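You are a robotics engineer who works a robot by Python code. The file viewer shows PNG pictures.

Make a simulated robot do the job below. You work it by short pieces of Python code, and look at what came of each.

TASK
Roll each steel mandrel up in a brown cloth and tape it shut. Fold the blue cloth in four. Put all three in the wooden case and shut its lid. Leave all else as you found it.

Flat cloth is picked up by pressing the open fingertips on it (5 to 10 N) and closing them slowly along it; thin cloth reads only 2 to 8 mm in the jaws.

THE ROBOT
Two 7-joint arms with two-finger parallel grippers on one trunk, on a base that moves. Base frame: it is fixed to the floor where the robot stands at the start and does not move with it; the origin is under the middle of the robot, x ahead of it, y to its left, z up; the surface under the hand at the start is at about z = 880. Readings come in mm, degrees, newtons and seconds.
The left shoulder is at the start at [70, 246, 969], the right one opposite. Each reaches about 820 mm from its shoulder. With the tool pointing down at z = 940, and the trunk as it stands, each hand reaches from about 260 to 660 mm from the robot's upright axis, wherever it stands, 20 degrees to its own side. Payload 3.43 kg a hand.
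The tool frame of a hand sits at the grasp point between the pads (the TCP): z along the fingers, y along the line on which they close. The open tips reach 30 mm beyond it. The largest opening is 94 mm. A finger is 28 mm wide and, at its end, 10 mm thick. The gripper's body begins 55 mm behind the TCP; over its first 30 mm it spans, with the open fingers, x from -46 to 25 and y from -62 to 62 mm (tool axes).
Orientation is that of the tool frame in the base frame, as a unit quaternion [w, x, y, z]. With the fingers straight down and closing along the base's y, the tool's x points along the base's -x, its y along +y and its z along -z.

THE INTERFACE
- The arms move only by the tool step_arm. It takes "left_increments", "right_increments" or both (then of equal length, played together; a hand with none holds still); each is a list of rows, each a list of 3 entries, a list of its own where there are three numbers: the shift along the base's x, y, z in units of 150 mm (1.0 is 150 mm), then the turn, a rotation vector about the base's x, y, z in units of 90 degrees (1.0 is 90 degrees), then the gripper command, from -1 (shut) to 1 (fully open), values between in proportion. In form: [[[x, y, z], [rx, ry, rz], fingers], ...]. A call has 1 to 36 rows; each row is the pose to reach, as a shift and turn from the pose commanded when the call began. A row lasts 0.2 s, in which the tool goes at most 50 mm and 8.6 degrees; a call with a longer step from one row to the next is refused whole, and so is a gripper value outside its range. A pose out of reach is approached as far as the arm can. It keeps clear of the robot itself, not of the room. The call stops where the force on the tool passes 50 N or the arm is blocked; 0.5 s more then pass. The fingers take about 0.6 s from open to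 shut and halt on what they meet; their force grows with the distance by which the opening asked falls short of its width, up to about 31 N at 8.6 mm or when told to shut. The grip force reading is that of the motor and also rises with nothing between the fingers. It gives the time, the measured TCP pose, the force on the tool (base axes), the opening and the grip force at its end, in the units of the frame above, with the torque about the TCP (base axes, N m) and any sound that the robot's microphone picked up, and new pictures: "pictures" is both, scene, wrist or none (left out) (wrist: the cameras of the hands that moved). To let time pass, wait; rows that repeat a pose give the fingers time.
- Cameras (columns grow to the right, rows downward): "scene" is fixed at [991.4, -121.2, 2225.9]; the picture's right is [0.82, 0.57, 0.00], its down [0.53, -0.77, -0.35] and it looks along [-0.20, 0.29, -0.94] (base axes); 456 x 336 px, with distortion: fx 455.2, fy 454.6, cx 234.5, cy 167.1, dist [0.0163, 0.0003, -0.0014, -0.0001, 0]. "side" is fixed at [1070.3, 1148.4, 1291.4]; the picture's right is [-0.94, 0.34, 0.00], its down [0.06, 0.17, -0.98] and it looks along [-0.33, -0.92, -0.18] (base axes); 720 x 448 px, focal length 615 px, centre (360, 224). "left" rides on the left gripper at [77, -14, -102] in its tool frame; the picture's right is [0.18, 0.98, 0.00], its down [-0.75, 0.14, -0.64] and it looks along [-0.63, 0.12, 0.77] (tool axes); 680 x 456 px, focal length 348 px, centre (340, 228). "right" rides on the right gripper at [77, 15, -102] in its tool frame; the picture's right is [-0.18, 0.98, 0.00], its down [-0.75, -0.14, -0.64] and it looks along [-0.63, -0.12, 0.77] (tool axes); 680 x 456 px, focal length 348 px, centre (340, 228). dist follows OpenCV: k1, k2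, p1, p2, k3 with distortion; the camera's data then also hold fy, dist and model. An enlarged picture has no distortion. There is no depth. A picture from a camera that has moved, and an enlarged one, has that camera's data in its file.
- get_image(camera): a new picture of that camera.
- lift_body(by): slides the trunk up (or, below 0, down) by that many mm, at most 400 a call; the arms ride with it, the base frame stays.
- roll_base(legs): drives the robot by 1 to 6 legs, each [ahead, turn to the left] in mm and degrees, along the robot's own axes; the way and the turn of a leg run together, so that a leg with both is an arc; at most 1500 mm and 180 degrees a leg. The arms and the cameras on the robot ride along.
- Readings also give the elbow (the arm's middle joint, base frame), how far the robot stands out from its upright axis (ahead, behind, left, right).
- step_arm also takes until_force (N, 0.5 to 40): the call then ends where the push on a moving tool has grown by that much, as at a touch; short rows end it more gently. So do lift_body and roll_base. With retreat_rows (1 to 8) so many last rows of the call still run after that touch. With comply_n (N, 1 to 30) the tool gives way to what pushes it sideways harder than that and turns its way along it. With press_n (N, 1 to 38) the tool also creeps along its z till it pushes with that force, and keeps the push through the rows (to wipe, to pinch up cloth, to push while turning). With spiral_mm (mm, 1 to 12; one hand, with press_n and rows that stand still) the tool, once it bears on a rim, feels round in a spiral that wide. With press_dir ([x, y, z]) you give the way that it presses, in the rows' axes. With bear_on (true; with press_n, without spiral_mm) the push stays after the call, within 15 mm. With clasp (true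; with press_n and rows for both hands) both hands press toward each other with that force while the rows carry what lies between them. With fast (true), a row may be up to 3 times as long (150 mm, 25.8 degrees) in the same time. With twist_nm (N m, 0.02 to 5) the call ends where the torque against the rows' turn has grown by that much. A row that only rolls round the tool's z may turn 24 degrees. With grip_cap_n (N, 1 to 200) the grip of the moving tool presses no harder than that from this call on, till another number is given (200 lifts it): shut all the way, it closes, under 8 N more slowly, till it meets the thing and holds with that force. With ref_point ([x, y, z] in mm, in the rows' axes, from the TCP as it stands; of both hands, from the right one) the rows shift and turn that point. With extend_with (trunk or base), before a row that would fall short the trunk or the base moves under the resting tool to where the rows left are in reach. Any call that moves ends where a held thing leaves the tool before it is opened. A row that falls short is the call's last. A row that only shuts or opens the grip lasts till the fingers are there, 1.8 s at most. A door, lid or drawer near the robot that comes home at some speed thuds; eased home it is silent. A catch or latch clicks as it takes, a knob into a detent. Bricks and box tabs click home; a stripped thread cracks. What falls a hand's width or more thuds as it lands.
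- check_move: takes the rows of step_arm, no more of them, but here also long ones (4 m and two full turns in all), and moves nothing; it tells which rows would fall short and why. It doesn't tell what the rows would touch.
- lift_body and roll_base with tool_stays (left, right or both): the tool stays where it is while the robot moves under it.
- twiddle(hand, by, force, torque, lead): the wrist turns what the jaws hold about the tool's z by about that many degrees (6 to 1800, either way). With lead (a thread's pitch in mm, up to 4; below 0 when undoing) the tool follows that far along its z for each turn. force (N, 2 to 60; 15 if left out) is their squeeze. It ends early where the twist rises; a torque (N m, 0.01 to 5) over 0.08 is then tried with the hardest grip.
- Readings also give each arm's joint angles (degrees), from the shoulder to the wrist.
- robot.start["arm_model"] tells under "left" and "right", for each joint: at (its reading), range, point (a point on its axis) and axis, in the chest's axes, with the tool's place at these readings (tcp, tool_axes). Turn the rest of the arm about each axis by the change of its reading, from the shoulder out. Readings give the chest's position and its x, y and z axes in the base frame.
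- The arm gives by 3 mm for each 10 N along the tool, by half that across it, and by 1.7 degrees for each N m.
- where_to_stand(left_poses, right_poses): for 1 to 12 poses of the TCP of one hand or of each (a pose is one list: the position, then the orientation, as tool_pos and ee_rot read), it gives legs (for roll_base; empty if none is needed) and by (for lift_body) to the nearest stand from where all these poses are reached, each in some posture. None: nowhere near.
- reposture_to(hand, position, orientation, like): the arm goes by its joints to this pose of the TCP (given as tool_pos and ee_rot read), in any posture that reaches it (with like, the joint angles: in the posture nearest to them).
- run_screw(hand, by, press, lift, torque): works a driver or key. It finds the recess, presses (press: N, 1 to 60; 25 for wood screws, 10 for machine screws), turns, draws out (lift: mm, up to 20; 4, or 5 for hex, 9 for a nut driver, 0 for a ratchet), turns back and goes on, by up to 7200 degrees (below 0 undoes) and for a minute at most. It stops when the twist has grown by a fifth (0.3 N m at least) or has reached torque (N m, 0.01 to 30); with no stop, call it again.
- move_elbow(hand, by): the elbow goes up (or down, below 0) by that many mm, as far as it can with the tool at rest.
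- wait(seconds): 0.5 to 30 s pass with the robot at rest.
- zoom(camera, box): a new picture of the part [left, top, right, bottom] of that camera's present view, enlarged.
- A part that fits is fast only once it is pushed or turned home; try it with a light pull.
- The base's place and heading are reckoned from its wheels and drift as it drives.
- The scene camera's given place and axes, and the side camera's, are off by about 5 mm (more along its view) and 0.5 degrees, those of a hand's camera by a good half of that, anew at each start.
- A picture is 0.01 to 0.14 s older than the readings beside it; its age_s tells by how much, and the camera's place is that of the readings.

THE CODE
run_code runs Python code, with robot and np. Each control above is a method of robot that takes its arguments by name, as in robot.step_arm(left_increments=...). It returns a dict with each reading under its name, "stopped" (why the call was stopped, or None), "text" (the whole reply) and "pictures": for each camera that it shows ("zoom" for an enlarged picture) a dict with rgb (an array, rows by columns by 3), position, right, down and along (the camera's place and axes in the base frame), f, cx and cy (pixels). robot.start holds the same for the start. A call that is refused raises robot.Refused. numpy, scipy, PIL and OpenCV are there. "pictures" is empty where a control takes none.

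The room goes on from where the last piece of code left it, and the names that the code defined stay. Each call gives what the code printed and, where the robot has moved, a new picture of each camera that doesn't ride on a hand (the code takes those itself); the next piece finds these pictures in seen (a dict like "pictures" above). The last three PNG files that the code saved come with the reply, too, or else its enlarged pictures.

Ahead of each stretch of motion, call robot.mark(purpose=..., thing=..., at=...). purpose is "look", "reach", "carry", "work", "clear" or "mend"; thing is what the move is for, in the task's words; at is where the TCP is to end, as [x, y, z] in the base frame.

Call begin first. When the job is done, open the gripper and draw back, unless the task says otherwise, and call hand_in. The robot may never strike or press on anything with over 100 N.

Request:
begin()

```text
The code runs in /workdir/runs/start0.
clock: 0.0
left_tool_pos: [483.5, 333.1, 1188.3]
left_ee_rot: [0.0, 0.0, 1.0, -0.001]
left_ft_force: [0.0, 0.0, 0.0]
left_ft_torque: [0.0, 0.0, 0.0]
left_width: 94.1
left_grasp_force: 0.1
left_joint angles: [157.5, -7.3, -34.5, 51.4, 78.9, -146.6, 36.2]
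left_elbow: [203.0, 226.0, 1227.0]
right_tool_pos: [553.4, -170.8, 1162.6]
right_ee_rot: [0.001, -0.001, 1.0, -0.001]
right_ft_force: [0.0, 0.0, 0.0]
right_ft_torque: [0.0, 0.0, 0.0]
right_width: 94.1
right_grasp_force: 0.0
right_joint angles: [141.7, -2.7, 18.5, 25.8, 57.9, -157.6, 79.9]
right_elbow: [271.0, -223.0, 1178.0]
trunk travel left (down, up): [-549.0, 291.0]
robot x, y, heading: [-1.0, 1.9, 0.0]
stands out: [600.0, 270.0, 400.0, 310.0]
chest position: [0.2, 0.0, 968.7]
chest axes: [[1.0, 0.0, -0.0002], [0.0, 1.0, 0.0], [0.0002, 0.0, 1.0]]
at 0 s; pictures: scene, side
```

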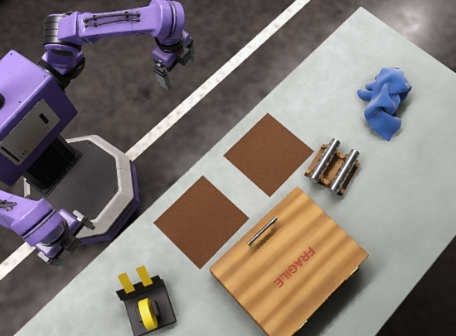

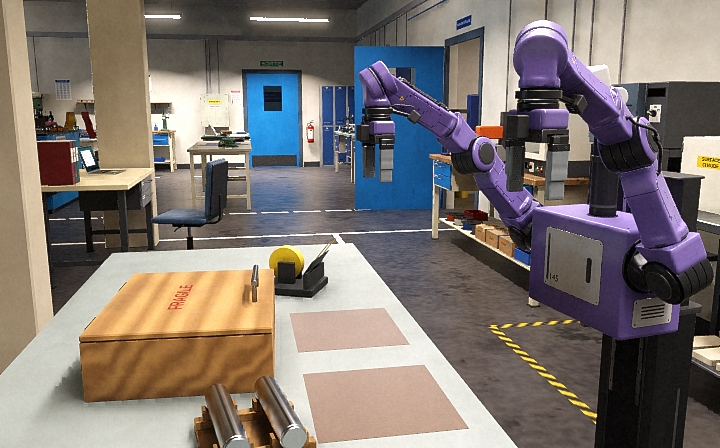

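```python
print(robot.start.keys())
print(robot.start['arm_model'])
from PIL import Image
import cv2
def save(p,name):
    Image.fromarray(p['rgb']).save(name)
for k,v in robot.start['pictures'].items(): print(k,{a:b for a,b in v.items() if a!='rgb'})
r=robot.zoom(camera='scene',box=[100,240,210,336]); save(r['pictures']['zoom'],'a.png'); print({a:b for a,b in r['pictures']['zoom'].items() if a!='rgb'}, r['pictures']['zoom']['rgb'].shape)
r=robot.zoom(camera='scene',box=[280,50,440,210]); save(r['pictures']['zoom'],'b.png')
r=robot.zoom(camera='scene',box=[140,100,380,336]); save(r['pictures']['zoom'],'c.png')
```

```text
dict_keys(['stopped', 'text', 'clock', 'left_tool_pos', 'left_ee_rot', 'left_ft_force', 'left_ft_torque', 'left_width', 'left_grasp_force', 'left_joint angles', 'left_elbow', 'right_tool_pos', 'right_ee_rot', 'right_ft_force', 'right_ft_torque', 'right_width', 'right_grasp_force', 'right_joint angles', 'right_elbow', 'trunk travel left (down, up)', 'robot x, y, heading', 'stands out', 'chest position', 'chest axes', 'pictures', 'arm_model'])
{'left': {'at': [157.49, -7.28, -34.47, 51.43, 78.92, -146.63, 36.19], 'range': [[-66.0, 170.0], [-23.0, 147.0], [-147.0, 147.0], [2.0, 144.0], [-164.0, 164.0], [-164.0, 164.0], [-172.0, 172.0]], 'point': [[69.8, 177.1, 0.1], [69.8, 246.3, 0.1], [102.8, 235.3, 79.7], [203.2, 226.2, 258.0], [288.7, 251.4, 324.2], [482.9, 333.3, 409.8], [482.9, 333.2, 354.8]], 'axis': [[0.0, -1.0, 0.0], [-0.9239, 0.0, 0.3827], [-0.3796, 0.1267, -0.9164], [-0.4829, 0.8178, 0.3131], [-0.8536, -0.36, -0.3765], [-0.5124, -0.6978, 0.5005], [-0.001, 0.0012, 1.0]], 'slides': [False, False, False, False, False, False, False], 'tcp': [483.1, 333.1, 219.8], 'tool_axes': [[-1.0, 0.0007, -0.001], [0.0008, 1.0, -0.0012], [0.001, -0.0012, -1.0]]},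 'right': {'at': [141.7, -2.71, 18.53, 25.83, 57.88, -157.6, 79.93], 'range': [[-66.0, 170.0], [-23.0, 147.0], [-147.0, 147.0], [2.0, 144.0], [-164.0, 164.0], [-164.0, 164.0], [-172.0, 172.0]], 'point': [[69.8, -177.1, 0.1], [69.8, -246.3, 0.1], [123.6, -242.2, 68.2], [270.8, -223.2, 209.3], [353.1, -211.7, 283.0], [552.7, -170.5, 384.1], [552.8, -170.6, 329.1]], 'axis': [[0.0, -1.0, 0.0], [0.7849, 0.0, -0.6196], [0.6189, 0.0473, 0.784], [-0.2773, 0.9471, 0.1617], [0.8773, 0.1809, 0.4445], [0.8537, -0.1511, -0.4983], [0.0019, -0.0016, -1.0]], 'slides': [False, False, False, False, False, False, False], 'tcp': [553.0, -170.8, 194.1], 'tool_axes': [[-1.0, -0.0012, -0.0019], [-0.0012, 1.0, -0.0016], [0.0019, -0.0016, -1.0]]}}
scene {'position': array([ 991.4, -121.2, 2225.9]), 'right': array([0.8248, 0.5654, 0.    ]), 'down': array([ 0.5294, -0.7723, -0.351 ]), 'along': array([-0.1984,  0.2895, -0.9364]), 'f': 455.2, 'cx': 234.5, 'cy': 167.1, 'fy': 454.6, 'dist': array([ 0.0163,  0.0003, -0.0014, -0.0001,  0.    ]), 'model': 'radial', 'age_s': 0.031}
right {'position': array([ 476.5, -156.4, 1264.6]), 'right': array([ 0.1836,  0.983 , -0.0017]), 'down': array([ 0.7517, -0.1393,  0.6446]), 'along': array([ 0.6334, -0.1196, -0.7645]), 'f': 347.6, 'cx': 340.0, 'cy': 228.0, 'age_s': 0.045}
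left {'position': array([ 406. ,  318.3, 1289.7]), 'right': array([-0.1828,  0.9831, -0.0024]), 'down': array([0.7525, 0.1414, 0.6433]), 'along': array([ 0.6329,  0.1159, -0.7656]), 'f': 347.6, 'cx': 340.0, 'cy': 228.0, 'age_s': 0.034}
side {'position': array([1070.3, 1148.4, 1291.4]), 'right': array([-0.9406,  0.3396,  0.    ]), 'down': array([ 0.0624,  0.1728, -0.983 ]), 'along': array([-0.3338, -0.9246, -0.1837]), 'f': 615.4, 'cx': 360.0, 'cy': 224.0, 'age_s': 0.025}
{'position': array([ 991.4, -121.2, 2225.9]), 'right': array([0.8248, 0.5654, 0.    ]), 'down': array([ 0.5294, -0.7723, -0.351 ]), 'along': array([-0.1984,  0.2895, -0.9364]), 'f': 1583.4, 'cx': 504.0, 'cy': -253.9, 'age_s': 0.031} (334, 456, 3)
at 0 s; pictures: a.png, b.png, c.png
```

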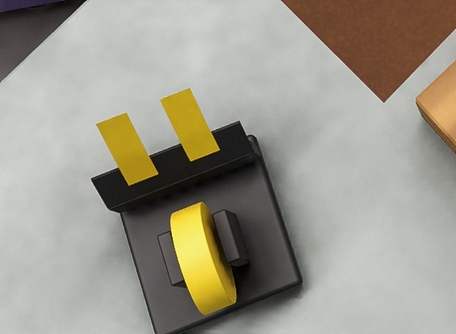

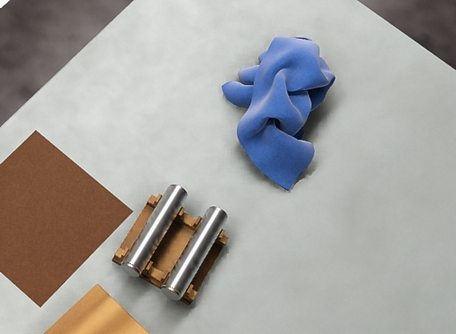

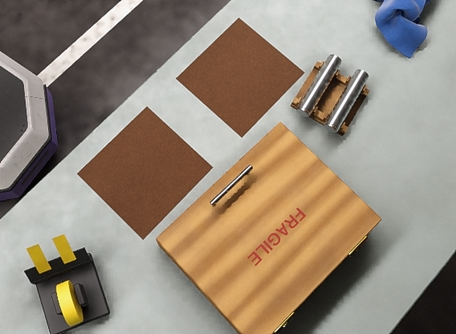

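```python
r=robot.get_image(camera='left'); L0=r['pictures']['left']; save(L0,'a.png')
r=robot.get_image(camera='right'); R0=r['pictures']['right']; save(R0,'b.png')
r=robot.zoom(camera='side',box=[240,220,360,310]); save(r['pictures']['zoom'],'c.png')
```

```text
at 0 s; pictures: a.png, b.png, c.png
```

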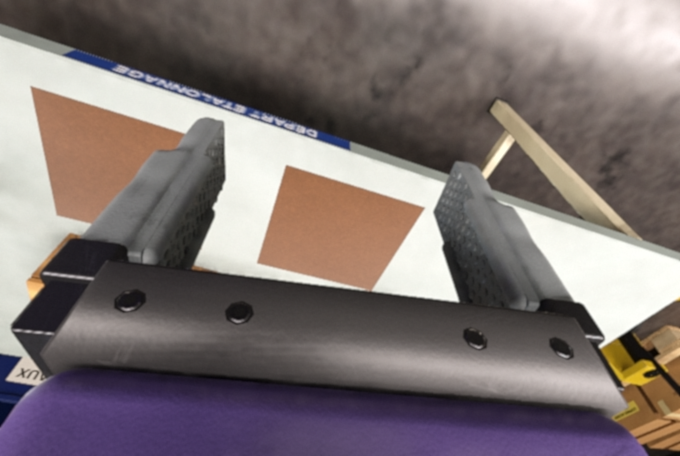

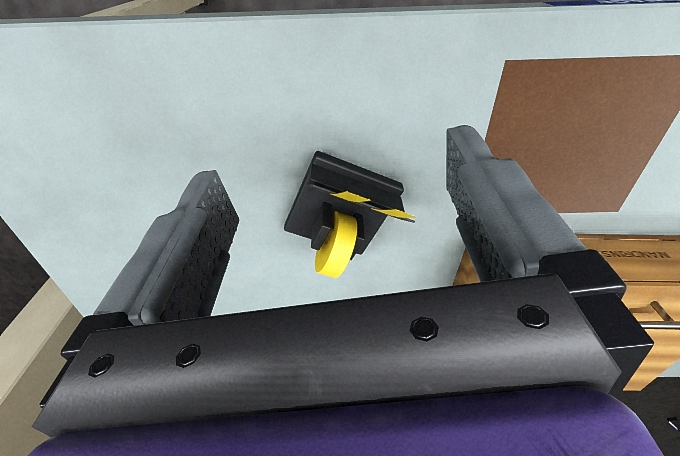

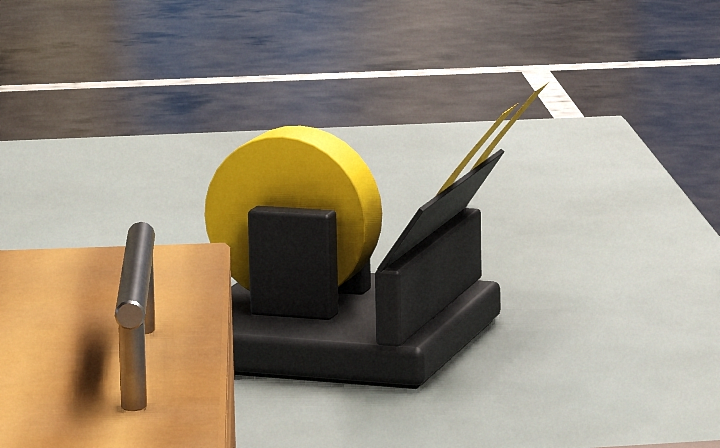

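```python
def ray(p,u,v):
    f=p['f']; fy=p.get('fy',f)
    if 'dist' in p and p['dist'] is not None:
        K=np.array([[f,0,p['cx']],[0,fy,p['cy']],[0,0,1]])
        x,y=cv2.undistortPoints(np.array([[[u,v]]],float),K,np.array(p['dist'],float)).ravel()
    else:
        x=(u-p['cx'])/f; y=(v-p['cy'])/fy
    d=np.array(p['right'])*x+np.array(p['down'])*y+np.array(p['along'])
    return np.array(p['position'],float),d/np.linalg.norm(d)
def onz(p,u,v,z):
    o,d=ray(p,u,v); return o+d*(z-o[2])/d[2]
def tri(*obs):
    A=np.zeros((3,3));b=np.zeros(3);rs=[]
    for p,u,v in obs:
        o,d=ray(p,u,v);M=np.eye(3)-np.outer(d,d);A+=M;b+=M@o;rs.append((o,M))
    X=np.linalg.solve(A,b)
    return X,[round(float(np.linalg.norm(M@(X-o))),1) for o,M in rs]
def proj(p,X):
    d=np.array(X,float)-p['position'];z=d@p['along'];x=d@p['right']/z;y=d@p['down']/z
    if 'dist' in p and p['dist'] is not None:
        k1,k2,p1,p2,k3=p['dist'];r2=x*x+y*y;s=1+k1*r2+k2*r2*r2
        x,y=x*s+2*p1*x*y+p2*(r2+2*x*x),y*s+p1*(r2+2*y*y)+2*p2*x*y
    return np.array([p['cx']+p['f']*x,p['cy']+p.get('fy',p['f'])*y])
def zoom(cam,box,name=None):
    p=robot.zoom(camera=cam,box=box)['pictures']['zoom']
    if name: save(p,name)
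    return p
def img(cam,name=None):
    p=robot.get_image(camera=cam)['pictures'][cam]
    if name: save(p,name)
    return p
def ortho(p,x0,x1,y0,y1,z,s=2.0,name=None,grid=50):
    # top view: up = +x, left = +y
    H=int((x1-x0)*s);W=int((y1-y0)*s)
    xs=x1-(np.arange(H)+.5)/s; ys=y1-(np.arange(W)+.5)/s
    X,Y=np.meshgrid(xs,ys,indexing='ij')
    d=np.stack([X,Y,np.full_like(X,z)],-1)-p['position']
    zz=d@p['along'];x=d@p['right']/zz;y=d@p['down']/zz
    if 'dist' in p and p['dist'] is not None:
        k1,k2,p1,p2,k3=p['dist'];r2=x*x+y*y;k=1+k1*r2+k2*r2*r2
        x,y=x*k+2*p1*x*y+p2*(r2+2*x*x),y*k+p1*(r2+2*y*y)+2*p2*x*y
    u=p['cx']+p['f']*x-.5;v=p['cy']+p.get('fy',p['f'])*y-.5
    u[zz<=0]=-100
    o=cv2.remap(p['rgb'],u.astype('f4'),v.astype('f4'),cv2.INTER_CUBIC)
    if grid:
        o2=o.copy()
        for gx in range(int(np.ceil(x0/grid)*grid),int(x1)+1,grid):
            r=int((x1-gx)*s);cv2.line(o2,(0,r),(W,r),(0,255,0),1);cv2.putText(o,str(gx),(2,r-2),0,.4,(255,0,0),1);cv2.putText(o2,str(gx),(2,r-2),0,.4,(255,0,0),1)
        for gy in range(int(np.ceil(y0/grid)*grid),int(y1)+1,grid):
            c=int((y1-gy)*s);cv2.line(o2,(c,0),(c,H),(0,255,0),1);cv2.putText(o,str(gy),(c+2,12),0,.4,(255,0,0),1);cv2.putText(o2,str(gy),(c+2,12),0,.4,(255,0,0),1)
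        o=cv2.addWeighted(o,.7,o2,.3,0)
    if name: Image.fromarray(o).save(name)
    return o
S0=robot.start['pictures']['scene']; D0=robot.start['pictures']['side']
ortho(S0,350,1250,-450,950,880,s=0.9,name='a.png',grid=100)
np.set_printoptions(precision=1,suppress=True)
print(tri((S0,202.5,175.5),(D0,385,308),(R0,0,0)) if 0 else '')
for nm,o in dict(A_nearR=((S0,153.5,222),(D0,385,308),(R0,506,60.5)),A_farR=((S0,201,269),(D0,290,313.5)),A_nearL=((S0,203,175.5),(D0,409,344)),A_farL=((S0,249,219),(D0,298,352)),
  B_nearR=((S0,223,155.5),(D0,423,365),(L0,286,166)),B_nearL=((S0,268,113),(D0,468,428),(L0,423,208)),B_farR=((S0,270,197),(D0,302,374),(L0,258,262)),B_farL=((S0,314,151),(L0,372,290))).items():
    print(nm,tri(*o),onz(*o[0],880))
z=zoom('side',[60,240,330,448],'b.png')
```

```text
A_nearR (array([603.9,   2.4, 879. ]), [8.0, 3.5, 9.0]) [604.8  10.3 880. ]
A_farR (array([802.3, -21.7, 883.7]), [3.5, 3.5]) [805.2 -22.  880. ]
A_nearL (array([641.9, 214.5, 885.5]), [0.3, 0.3]) [640.7 215.8 880. ]
A_farL (array([835.6, 180.6, 884.2]), [2.4, 2.4]) [837.5 181.1 880. ]
B_nearR (array([653.1, 297.3, 883. ]), [8.3, 1.3, 8.4]) [653.6 306.8 880. ]
B_nearL (array([688.3, 502.8, 882.5]), [10.3, 1.5, 10.3]) [689.5 515.  880. ]
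B_farR (array([848.5, 266.2, 881.8]), [9.3, 1.1, 9.1]) [852.2 275.5 880. ]
B_farL (array([884.4, 474.3, 878.9]), [9.3, 9.3]) [884.9 484.  880. ]
at 0 s; pictures: a.png, b.png
```

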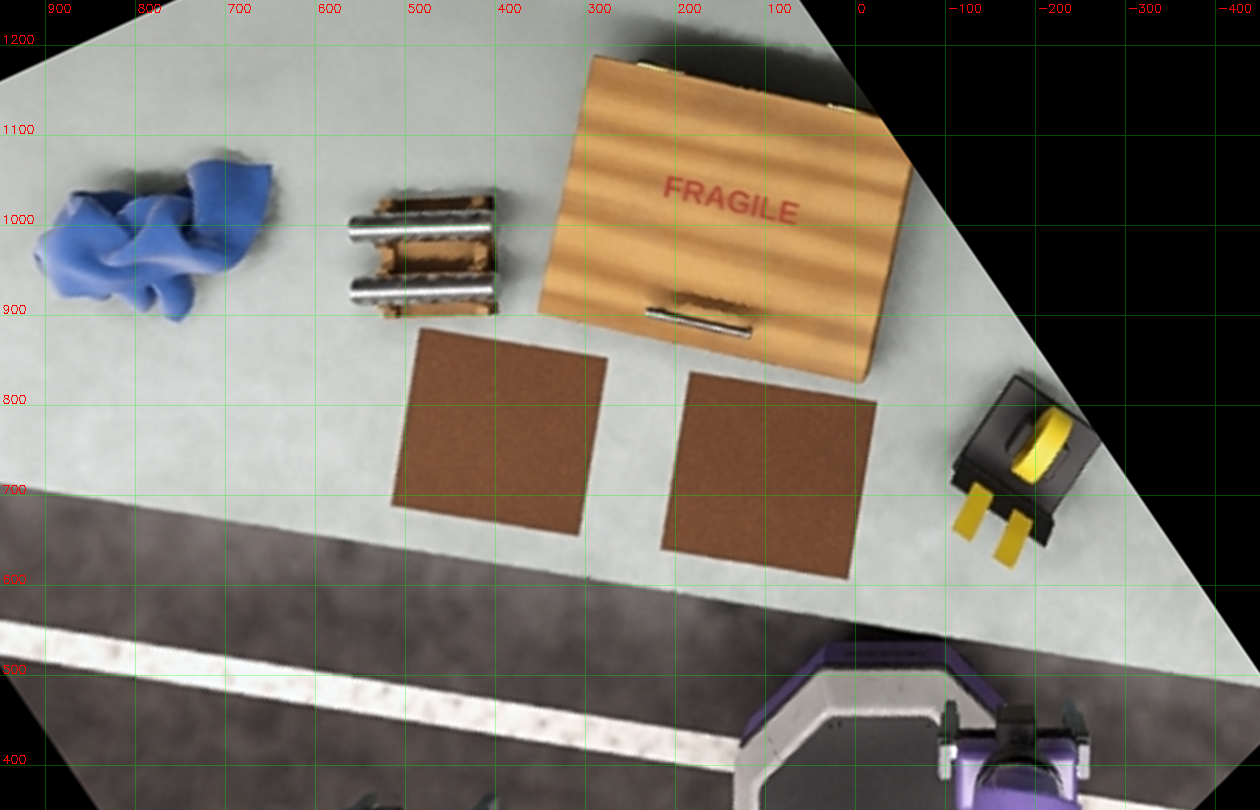

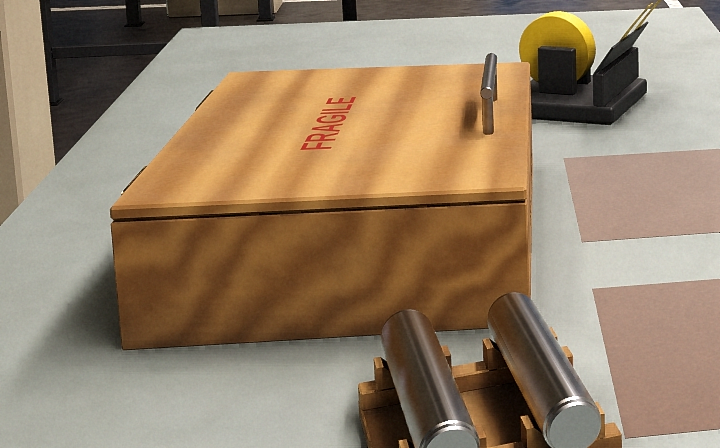

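```python
z1=zoom('scene',[345,55,425,150],'a.png')
z2=zoom('scene',[295,130,371,206],'b.png')
z3=zoom('side',[180,360,330,448],'c.png')
```

```text
at 0 s; pictures: a.png, b.png, c.png
```

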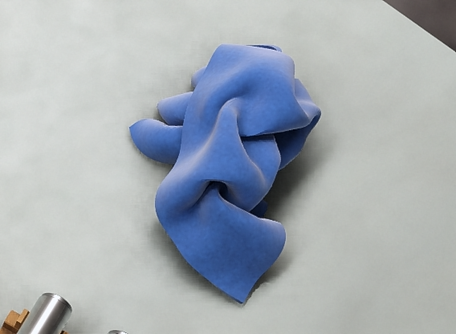

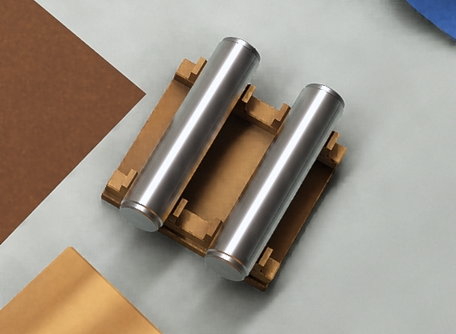

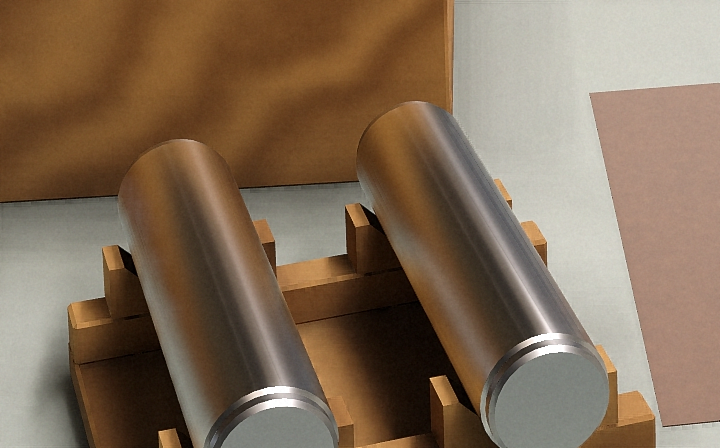

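```python
z4=zoom('right',[270,135,440,290],'a.png')
z5=zoom('right',[0,0,680,120],'b.png')
z6=zoom('left',[400,60,680,300],'c.png')
```

```text
at 0 s; pictures: a.png, b.png, c.png
```

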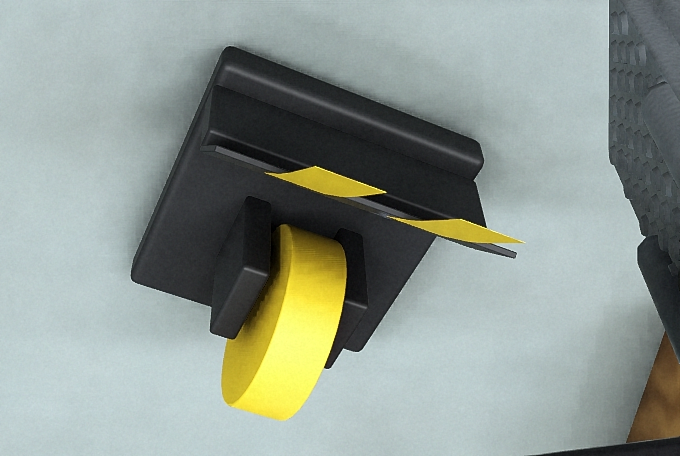

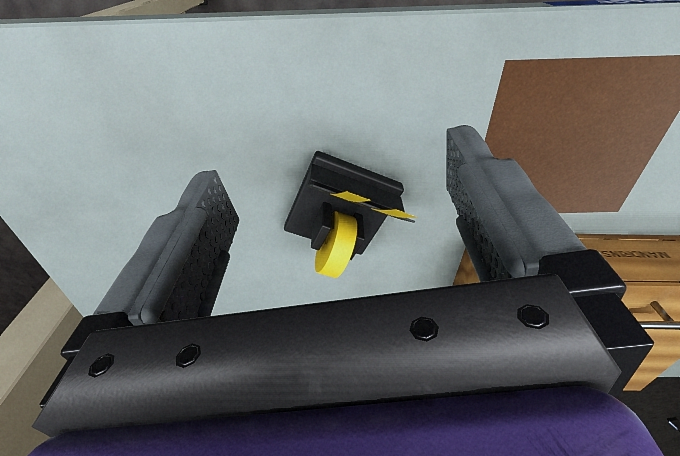

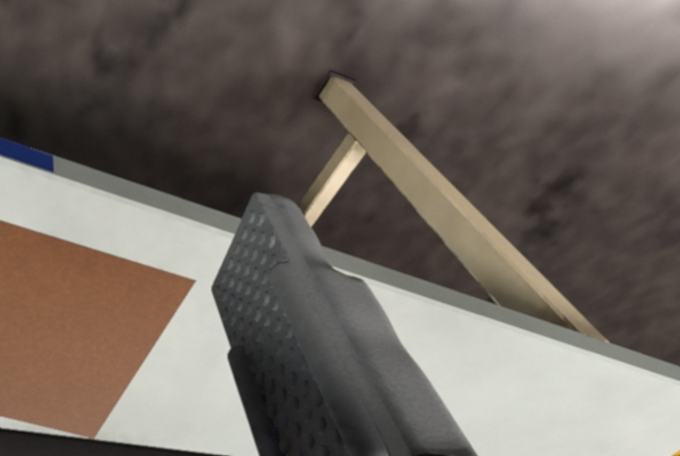

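```python
from scipy.spatial.transform import Rotation as Rot
from scipy.optimize import least_squares
CAM0={'scene':S0,'side':D0,'left':L0,'right':R0}
def zoom_at(cam,u,v,k=6,name=None):
    H,W=CAM0[cam]['rgb'].shape[:2]
    w,h=W/k,H/k
    l=min(max(u-w/2,0),W-w);t=min(max(v-h/2,0),H-h)
    return zoom(cam,[l,t,l+w,t+h],name)
tiles=[];ZO={}
pts=dict(A_nearR=dict(scene=(153.5,222),side=(385,308),right=(506,60.5),left=(31,87)),A_farR=dict(scene=(201,269),side=(290,313.5),left=(57,214)),A_nearL=dict(scene=(203,175.5),side=(409,344)),A_farL=dict(scene=(249,219),side=(298,352),right=(620,211)),
  B_nearR=dict(scene=(223,155.5),side=(423,365),left=(286,166)),B_nearL=dict(scene=(268,113),side=(468,428),left=(423,208)),B_farR=dict(scene=(270,197),side=(302,374),left=(258,262)),B_farL=dict(scene=(314,151),side=(317,443),left=(372,290)))
del pts['A_farL']['right']
for n,d in pts.items():
    for c,(u,v) in d.items():
        z=zoom_at(c,u,v)
        o,dd=ray(CAM0[c],u,v); q=proj(z,o+dd*500)
        rgb=z['rgb'].astype('f4')
        g=cv2.GaussianBlur(rgb[...,1],(0,0),1.5)
        q2=cv2.cornerSubPix(g,np.array([[q]],'f4')-.5,(18,18),(3,3),(3,50,.01)).ravel()+.5
        ZO[n,c]=(z,q2[0],q2[1])
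        im=cv2.copyMakeBorder(z['rgb'],50,50,50,50,0)
        t=cv2.resize(im[int(q2[1])+10:int(q2[1])+90,int(q2[0])+10:int(q2[0])+90],(160,160))
        cv2.circle(t,(int(80+2*(q2[0]%1)),int(80+2*(q2[1]%1))),2,(0,0,255),-1);cv2.putText(t,n+c,(2,12),0,.4,(255,0,0),1)
        tiles.append(t)
while len(tiles)%6: tiles.append(np.zeros_like(tiles[0]))
Image.fromarray(np.vstack([np.hstack(tiles[i:i+6]) for i in range(0,len(tiles),6)])).save('a.png')
```

```text
at 0 s; pictures: a.png
```

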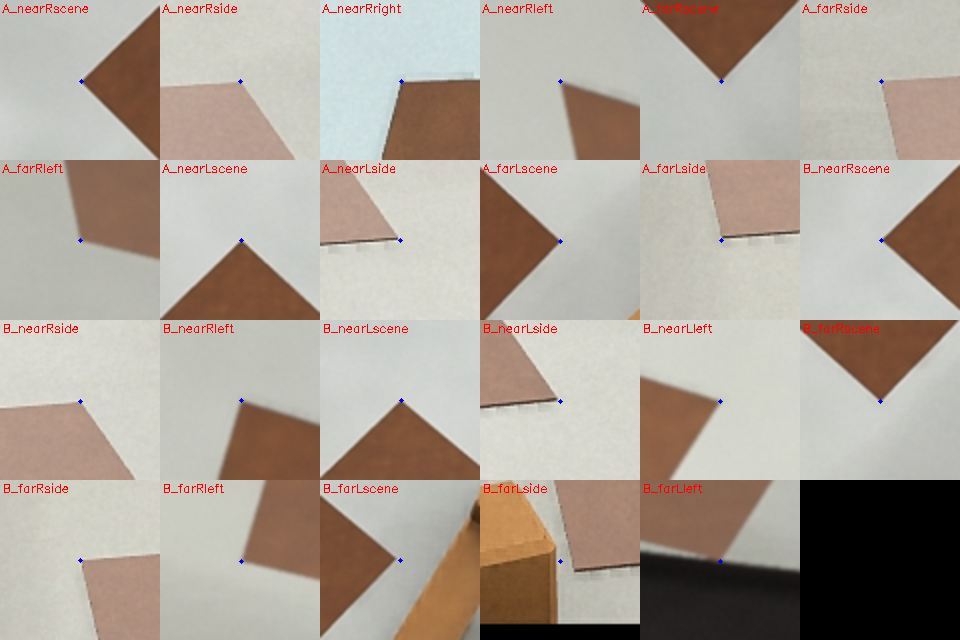

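```python
zs_t=zoom('scene',[102,256,178,312],'a.png')
zd_t=zoom('side',[245,225,365,300],'b.png')
zs_h=zoom('scene',[205,180,295,280],'c.png')
```

```text
at 0 s; pictures: a.png, b.png, c.png
```

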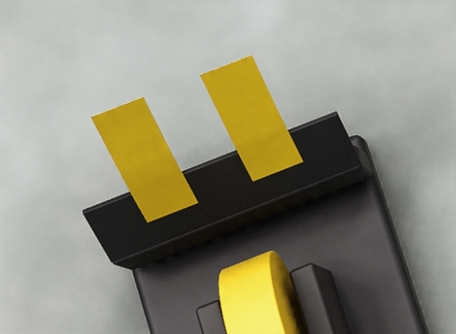

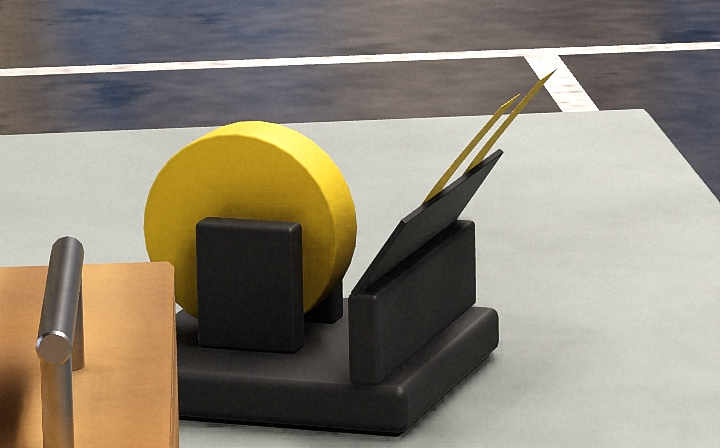

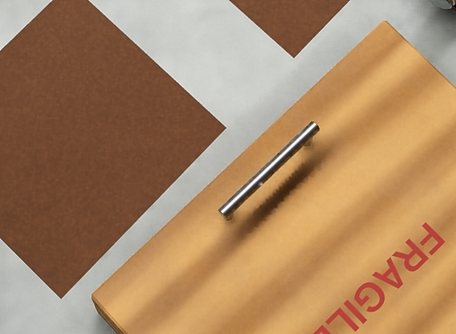

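```python
OBS=[]
for (n,c),(z,u,v) in ZO.items():
    if (n,c) in [('B_farL','side'),('B_farL','left'),('B_farL','scene')]: continue
    if c=='side' and n in('A_nearL','A_farL','B_nearL'): v-=1.5
    OBS.append((n,c,z,u,v))
OBS+= [('B_farL','side',z3,661.5,426.5),('B_farL','scene',z2,146.5,94),
 ('t1R','scene',zs_t,91.5,116.5),('t1L','scene',zs_t,143.5,97),('t2R','scene',zs_t,200,74.5),('t2L','scene',zs_t,252.5,55.5),
 ('t1R','right',z4,316,166),('t1L','right',z4,387,191.5),('t2R','right',z4,461,219),('t2L','right',z4,525,242.5),
 ('t1R','side',zd_t,557,68.5),('t2R','side',zd_t,521,93),
 ('plR','scene',zs_t,83,211),('plL','scene',zs_t,338,111.5),('plR','right',z4,216,147),('plL','right',z4,517,254),('plR','side',zd_t,501,150),('plL','side',zd_t,402,221),
 ('hL','side',zd_t,53,348),('hL','scene',zs_h,315,126),('hR','side',zd_t,68,250),('hR','scene',zs_h,224,212)]
names=sorted({o[0] for o in OBS}); cams=['scene','side','left','right']
def corr(p,c):
    q=dict(p);Rm=Rot.from_rotvec(np.radians(c[3:])).as_matrix()
    q['position']=np.array(p['position'])+c[:3]
    for k in('right','down','along'): q[k]=Rm@p[k]
    return q
X0=np.array([tri(*[(o[2],o[3],o[4]) for o in OBS if o[0]==n])[0] for n in names])
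def res(x):
    C=x[:24].reshape(4,6);zt=x[24];X=x[25:].reshape(-1,3);r=[]
    for n,c,z,u,v in OBS:
        q=corr(z,C[cams.index(c)]);w=(0.3 if n[0] in'AB' else 0.6)*z['f']/CAM0[c]['f']
        r+=list((proj(q,X[names.index(n)])-[u,v])/w)
    for i,c in enumerate(cams):
        s=(1 if i<2 else .55); r+=list(C[i,:3]/(4*s))+list(C[i,3:]/(.4*s))
    for n in names:
        if n[0] in 'AB': r.append((X[names.index(n),2]-zt)/.3)
    r.append((zt-881)/3)
    return np.array(r)
sol=least_squares(res,np.r_[np.zeros(24),881,X0.ravel()])
CC=dict(zip(cams,sol.x[:24].reshape(4,6)));P=dict(zip(names,sol.x[25:].reshape(-1,3)))
np.set_printoptions(precision=2,suppress=True)
print(sol.cost,sol.x[24]);print(CC)
for n in names: print(n,P[n])
for a in 'AB':
    for p,q in(('nearR','nearL'),('farR','farL'),('nearR','farR'),('nearL','farL')):
        d=P[a+'_'+q]-P[a+'_'+p];print(a,p,q,np.linalg.norm(d),np.degrees(np.arctan2(d[1],d[0])))
```

```text
4.334561633078549 880.9204621986609
{'scene': array([-0.83, -0.91, -3.34, -0.57,  0.13,  0.12]), 'side': array([ 0.64,  3.39,  2.02, -0.11, -0.08,  0.17]), 'left': array([ 1.52, -0.64,  0.83,  0.05,  0.02,  0.07]), 'right': array([-1.46, -0.11, -0.38,  0.09,  0.07, -0.07])}
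A_farL [833.74 167.76 880.91]
A_farR [800.02 -40.47 880.97]
A_nearL [635.78 199.71 880.92]
A_nearR [602.13  -8.23 880.9 ]
B_farL [882.26 464.61 880.93]
B_farR [848.28 256.73 880.94]
B_nearL [684.29 496.6  880.88]
B_nearR [650.57 288.99 880.91]
hL [ 908.24  180.5  1015.62]
hR [ 886.11   80.26 1016.87]
plL [ 728.03 -119.67  965.16]
plR [ 660.44 -219.59  965.44]
t1L [ 661.38 -163.03 1005.39]
t1R [ 648.24 -183.   1004.89]
t2L [ 689.76 -121.82 1005.17]
t2R [ 676.04 -141.35 1005.55]
A nearR nearL 210.64844978824598 80.80827857717743
A farR farL 210.95182393933175 80.80027330619407
A nearR farR 200.4942317148832 -9.254780822748161
A nearL farL 200.5235886898495 -9.168090844189397
B nearR nearL 210.3271688379755 80.77352863077125
B farR farL 210.6284682554315 80.7182318444841
B nearR farR 200.32659383503054 -9.265734306670055
B nearL farL 200.52989848448104 -9.17963386313302
at 0 s; pictures: none, as the robot has not moved
```

```python
TH=np.radians(-9.22); U=np.array([np.cos(TH),np.sin(TH),0]); V=np.array([-np.sin(TH),np.cos(TH),0]); Z=np.array([0,0,1.])
RT=np.stack([U,V,Z],1)
def B2T(p): return RT.T@np.array(p,float)
def T2B(p): return RT@np.array(p,float)
def tcam(p,c):
    # corrected camera in table axes
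    q=corr(p,CC[c]) if c in('scene','side') else dict(p)
    for k in('position','right','down','along'): q[k]=RT.T@q[k]
    return q
for n in names: print(n,B2T(P[n]))
s2=tcam(z2,'scene'); d3=tcam(z3,'side')
print('m1 L end',tri((s2,240,50),(d3,552,400)))
print('m1 R end',tri((s2,141,217),(d3,412,153)))
print('m2 L end',tri((s2,324,97),(d3,277,451)))
print('m2 R end',tri((s2,226,266),(d3,177,194)))
St=tcam(S0,'scene'); Dt=tcam(D0,'side')
dz=tcam(z,'side') if 0 else tcam(zoom('side',[60,240,330,448],'b.png'),'side')
sz=tcam(zoom('scene',[200,180,380,336],'c.png'),'scene')
ortho(St,450,1300,-400,1150,880,s=0.8,name='a.png',grid=100);
```

```text
A_farL [796.09 299.18 880.91]
A_farR [796.17  88.23 880.97]
A_nearL [595.57 299.   880.92]
A_nearR [595.67  88.35 880.9 ]
B_farL [796.42 599.96 880.93]
B_farR [796.19 389.33 880.94]
B_nearL [595.89 599.82 880.88]
B_nearR [595.86 389.49 880.91]
hL [ 867.58  323.69 1015.62]
hR [ 861.8   221.2  1016.87]
plL [737.79  -1.47 965.16]
plR [ 687.09 -110.94  965.44]
t1L [ 678.96  -54.95 1005.39]
t1R [ 669.18  -76.77 1004.89]
t2L [ 700.37   -9.73 1005.17]
t2R [ 689.95  -31.21 1005.55]
m1 L end (array([828.59, 653.83, 922.04]), [0.1, 0.1])
m1 R end (array([857.87, 510.93, 921.44]), [0.9, 0.9])
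m2 L end (array([893.56, 666.14, 922.86]), [0.5, 0.5])
m2 R end (array([922.53, 523.99, 921.1 ]), [0.8, 0.8])
at 0 s; pictures: b.png, c.png, a.png
```

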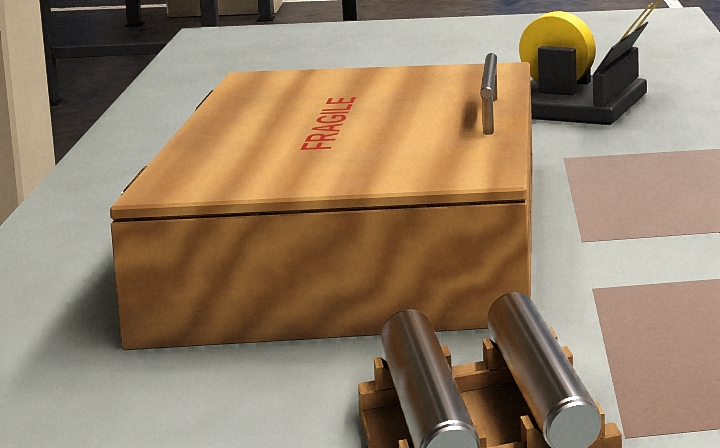

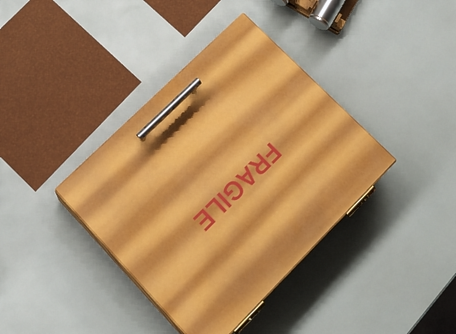

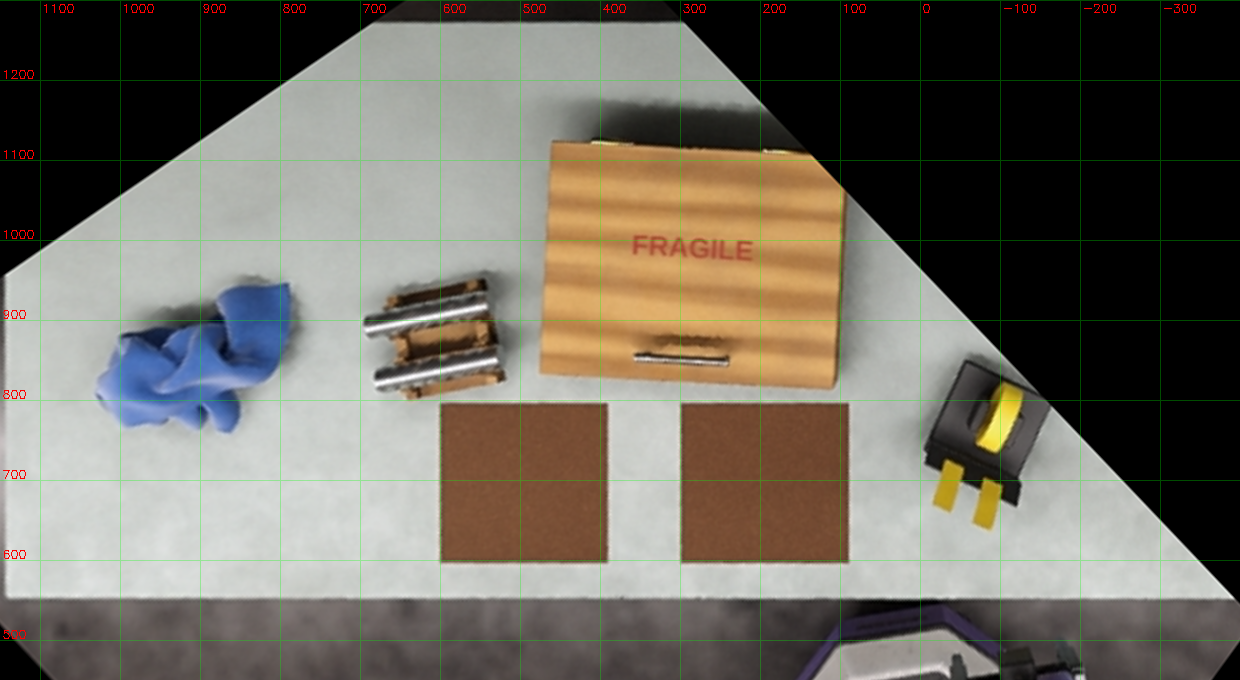

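```python
m1L=tri((s2,240,50),(d3,552,400))[0]
print('dia',129*((m1L-d3['position'])@d3['along'])/d3['f'], d3['f'])
print('nearL',tri((sz,244,13),(dz,526,191)))
print('farL',tri((sz,396,159),(dz,111,209)))
print('nearR',tri((sz,55,190),(dz,529,63)))
print('farR',onz(dz,232,71,982))
print('bottom farL',onz(dz,123,349,880),'nearL',onz(dz,531,326,880))
print('hinge',tri((sz,372,186),(dz,122,195)))
zs=tcam(zs_t,'scene')
a=B2T(P['t1R']);b=B2T(P['t1L']);c=B2T(P['t2L']);pl=B2T(P['plL']);pr=B2T(P['plR'])
e=(pl-pr)/np.linalg.norm(pl-pr);print('e',e,np.degrees(np.arctan2(e[1],e[0])))
n_h=np.array([e[1],-e[0],0]);print('n_h',n_h)
print('tip rel plate edge',(a-pr)@n_h,(a-pr)[2],(c-pr)@n_h,(c-pr)[2], (a-pr)@e,(b-pr)@e,(c-pr)@e)
w=(a-pr)-((a-pr)@e)*e;w/=np.linalg.norm(w);nn=np.cross(e,w)
for uv in [(147,223),(198,203),(253,181),(304,161)]:
    o,d=ray(zs,*uv);X=o+d*((pr-o)@nn)/(d@nn);print(X,(X-a)@w,(X-pr)@w)
ddt=tcam(zd_t,'side')
print('plate low L',tri((zs,361,167),(ddt,352,294)))
```

```text
dia 30.943494330963162 2954.1
nearL (array([844.81, 443.56, 979.34]), [0.8, 0.8])
farL (array([1112.04,  429.33,  980.36]), [0.4, 0.4])
nearR (array([826.97, 103.53, 980.3 ]), [0.4, 0.4])
farR [1091.96   87.78  982.  ]
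bottom farL [1113.28  424.57  880.  ] nearL [843.18 440.72 880.  ]
hinge (array([1114.07,  384.29,  973.69]), [1.9, 1.9])
e [ 0.42  0.91 -0.  ] 65.14811587818748
n_h [ 0.91 -0.42  0.  ]
tip rel plate edge -30.612776077034287 39.44902224165389 -30.485770093576903 39.72867853803416 23.38579467575408 47.28816710022665 97.3207014666815
[707.85 -96.16 949.1 ] -70.59057027376618 -20.613116331569696
[718.05 -74.2  949.01] -70.62486774661664 -20.64741380442016
[729.   -50.25 949.11] -70.41460415077569 -20.4371502085792
[739.29 -28.07 949.03] -70.44864618500783 -20.471192242811348
plate low L (array([756.9 , -12.33, 935.55]), [0.7, 0.7])
at 0 s; pictures: none, as the robot has not moved
```

```python
zf=zoom('side',[480,90,610,215],'a.png')
zf2=zoom('side',[330,90,450,190],'b.png')
zf3=zoom('scene',[135,10,215,100],'c.png')
print(zf['f'],(np.array([483,333,1188])-zf['position'])@zf['along'])
```

```text
2205.7 968.9541600000001
at 0 s; pictures: a.png, b.png, c.png
```

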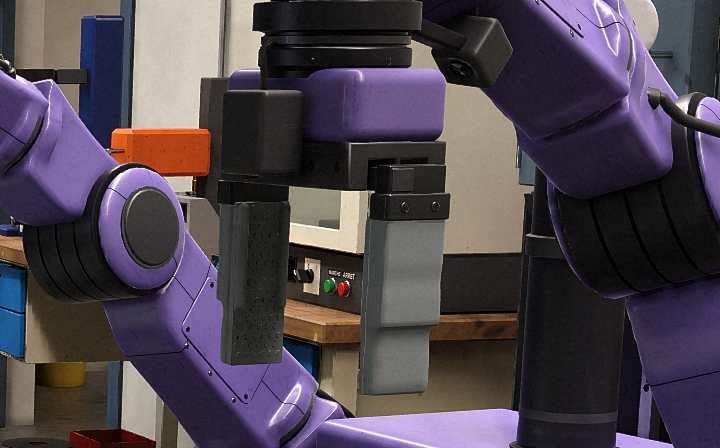

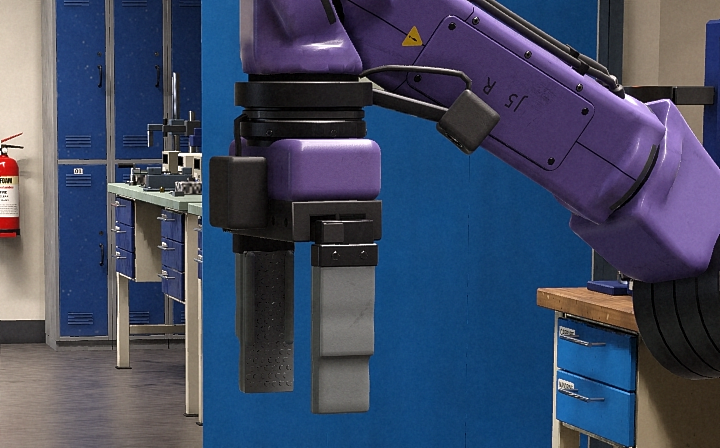

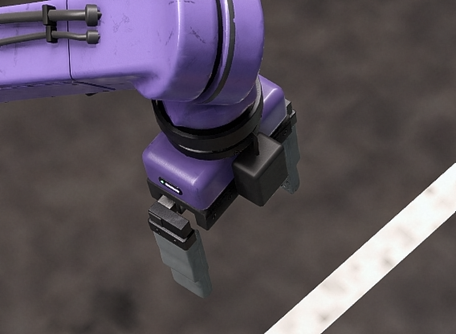

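```python
AM=robot.start['arm_model']
def fk(hand,q,full=False):
    m=AM[hand];Rm=np.eye(3);t=np.zeros(3);pts=[];axs=[]
    for i in range(7):
        a=np.array(m['axis'][i]);a=a/np.linalg.norm(a);p=np.array(m['point'][i])
        pts.append(Rm@p+t);axs.append(Rm@a)
        Ri=Rot.from_rotvec(a*np.radians(q[i]-m['at'][i])).as_matrix()
        t=Rm@(p-Ri@p)+t;Rm=Rm@Ri
    pos=Rm@np.array(m['tcp'])+t;Ro=Rm@np.array(m['tool_axes']).T
    return (pos,Ro,np.array(pts),np.array(axs)) if full else (pos,Ro)
def ik(hand,pos,Ro,q0,w=0.02):
    rg=np.array(AM[hand]['range'],float);q0=np.clip(q0,rg[:,0]+3.1,rg[:,1]-3.1)
    def f(q):
        p,R_=fk(hand,q)
        return np.r_[p-pos,200*Rot.from_matrix(R_@Ro.T).as_rotvec(),w*(q-q0)]
    s=least_squares(f,q0,bounds=(rg[:,0]+3,rg[:,1]-3))
    return s.x,np.linalg.norm(s.fun[:6])
def Rz(d): return Rot.from_euler('z',d,degrees=True).as_matrix()
def Ry(d): return Rot.from_euler('y',d,degrees=True).as_matrix()
def Rx(d): return Rot.from_euler('x',d,degrees=True).as_matrix()
DOWN=np.diag([-1.,1,-1])
def ori(yaw=0,pitch=0,roll=0):
    # table axes; yaw about z first, then pitch (>0: fingers point ahead), roll(>0: fingers point left)
    return Rx(roll)@Ry(-pitch)@Rz(yaw)@DOWN
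def trial(hand,stand,poses,q=None):
    q=np.array(AM[hand]['at'] if q is None else q,float)
    u,v,h,zc=stand
    p0,R0_=fk(hand,q)
    for nm,p,R_ in poses:
        pc=Rz(-h)@(np.array(p,float)-[u,v,zc]);Rc=Rz(-h)@R_
        rv=Rot.from_matrix(Rc@R0_.T).as_rotvec()
        for s in np.linspace(0,1,7)[1:]:
            q,e=ik(hand,p0+(pc-p0)*s,Rot.from_rotvec(rv*s).as_matrix()@R0_,q)
        p0,R0_=pc,Rc
        el=Rz(h)@fk(hand,q,True)[2][3]+[u,v,zc]
        print(hand,nm,q.round(0),'err',round(e,1),'elbow',el.round(0))
    return q
np.set_printoptions(precision=1,suppress=True,linewidth=150)
e_t=np.array([0.42,0.907,0]);n_h=np.array([0.907,-0.42,0])
Rtape=Rz(-24.85)@ori(90,38)
Rtape2=Rz(-24.85)@ori(-90,38)
for stand in [(280,344,0,969),(280,344,0,1100)]:
    print(stand)
    trial('left',stand,[('m1',(843,582,940),ori(-78.5)),('placeB',(681,494,915),ori(-90)),('pinchB',(596,575,910),ori(0)),('overB',(710,575,950),ori(0)),('m2',(908,595,940),ori(-78.5)),('placeA',(681,194,915),ori(-90)),('pinchA',(596,275,910),ori(0)),('rollA',(780,194,945),ori(0))])
    trial('right',stand,[('pinchB',(596,415,910),ori(0)),('overB',(710,415,950),ori(0)),('tape',(690,-25,1015),Rtape),('tapeB',(640,494,960),ori(90,50)),('pinchA',(596,115,910),ori(0)),('tape',(670,-60,1015),Rtape),('tapeA',(640,194,960),ori(90,50))])
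```

```text
(280, 344, 0, 969)
left m1 [147. -20. -22.  79.  55. -90. -68.] err 0.0 elbow [ 522.  501. 1186.]
left placeB [167.  22.  30. 119.  -8. -75. -28.] err 0.0 elbow [ 436.  687. 1230.]
left pinchB [ 167.   67.   40.  139.  -22. -107.   93.] err 0.0 elbow [ 402.  849. 1093.]
left overB [ 153.   50.   46.  112.  -20. -105.   79.] err 0.0 elbow [ 460.  799. 1139.]
left m2 [ 116.   29.   70.   55.  -26. -120.  -14.] err 0.0 elbow [ 595.  704. 1077.]
left placeA [ 124.   -9.   78.   74.  -21. -101.   19.] err 0.0 elbow [ 586.  516. 1121.]
left pinchA [155.   0.  62. 107.  -4. -75.  92.] err 0.0 elbow [ 484.  565. 1226.]
left rollA [ 116.  -20.   80.   39.  -19. -120.  100.] err 0.2 elbow [ 588.  464. 1079.]
right pinchB [167.  -8.  54. 106.  12. -71.  77.] err 0.0 elbow [ 431.  159. 1242.]
right overB [154. -11.  46.  82.  13. -86.  74.] err 0.0 elbow [ 490.  172. 1213.]
right tape [ 167.   86.   52.  131.  -51. -127.   18.] err 0.0 elbow [ 377. -189. 1008.]
right tapeB [149. -11.  79. 103. -57. -90.  49.] err 0.0 elbow [ 496.  182. 1206.]
right pinchA [ 167.   66.   40.  139.  -22. -107.   93.] err 0.0 elbow [ 402. -159. 1095.]
right tape [ 167.   95.   56.  132.  -48. -137.   17.] err 0.0 elbow [ 366. -193.  964.]
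right tapeA [ 104.   49.  112.  141.  -49. -139.   50.] err 43.8 elbow [ 552. -102. 1032.]
(280, 344, 0, 1100)
left m1 [138. -20. -18.  87.  50. -68. -78.] err 0.0 elbow [ 556.  502. 1285.]
left placeB [164. -20.  10. 125.  38. -44. -84.] err 0.0 elbow [ 453.  486. 1352.]
left pinchB [167.  23.   8. 141. -29. -46.  50.] err 15.2 elbow [ 439.  700. 1355.]
left overB [157.  31.  18. 121. -28. -63.  55.] err 0.0 elbow [ 475.  730. 1323.]
left m2 [117.  27.  45.  65. -27. -89. -29.] err 0.0 elbow [ 598.  702. 1203.]
left placeA [124. -16.  59.  80. -25. -74.   6.] err 0.0 elbow [ 584.  486. 1239.]
left pinchA [155. -17.  50. 112.  -1. -47.  74.] err 0.0 elbow [ 479.  482. 1337.]
left rollA [115. -20.  57.  53. -18. -90.  86.] err 0.0 elbow [ 596.  468. 1196.]
right pinchB [158. -20.  49. 112.   5. -46.  69.] err 0.0 elbow [ 466.  218. 1339.]
right overB [147. -18.  39.  91.   7. -63.  65.] err 0.0 elbow [ 515.  205. 1315.]
right tape [ 159.  100.   39.  141.  -77. -117.   14.] err 10.4 elbow [ 359. -191. 1061.]
right tapeB [ 110.  -14.   79.  107.  -79. -118.   72.] err 0.0 elbow [ 608.  197. 1190.]
right pinchA [ 102.   75.   78.  141.  -52. -108.  100.] err 15.0 elbow [ 450. -175. 1115.]
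right tape [ 73. 108. 121. 141. -78. -93.  -1.] err 14.2 elbow [ 290. -185. 1134.]
right tapeA [  68.   39.  107.  141.  -70. -161.   68.] err 73.0 elbow [ 579.  -62. 1018.]
at 0 s; pictures: none, as the robot has not moved
```

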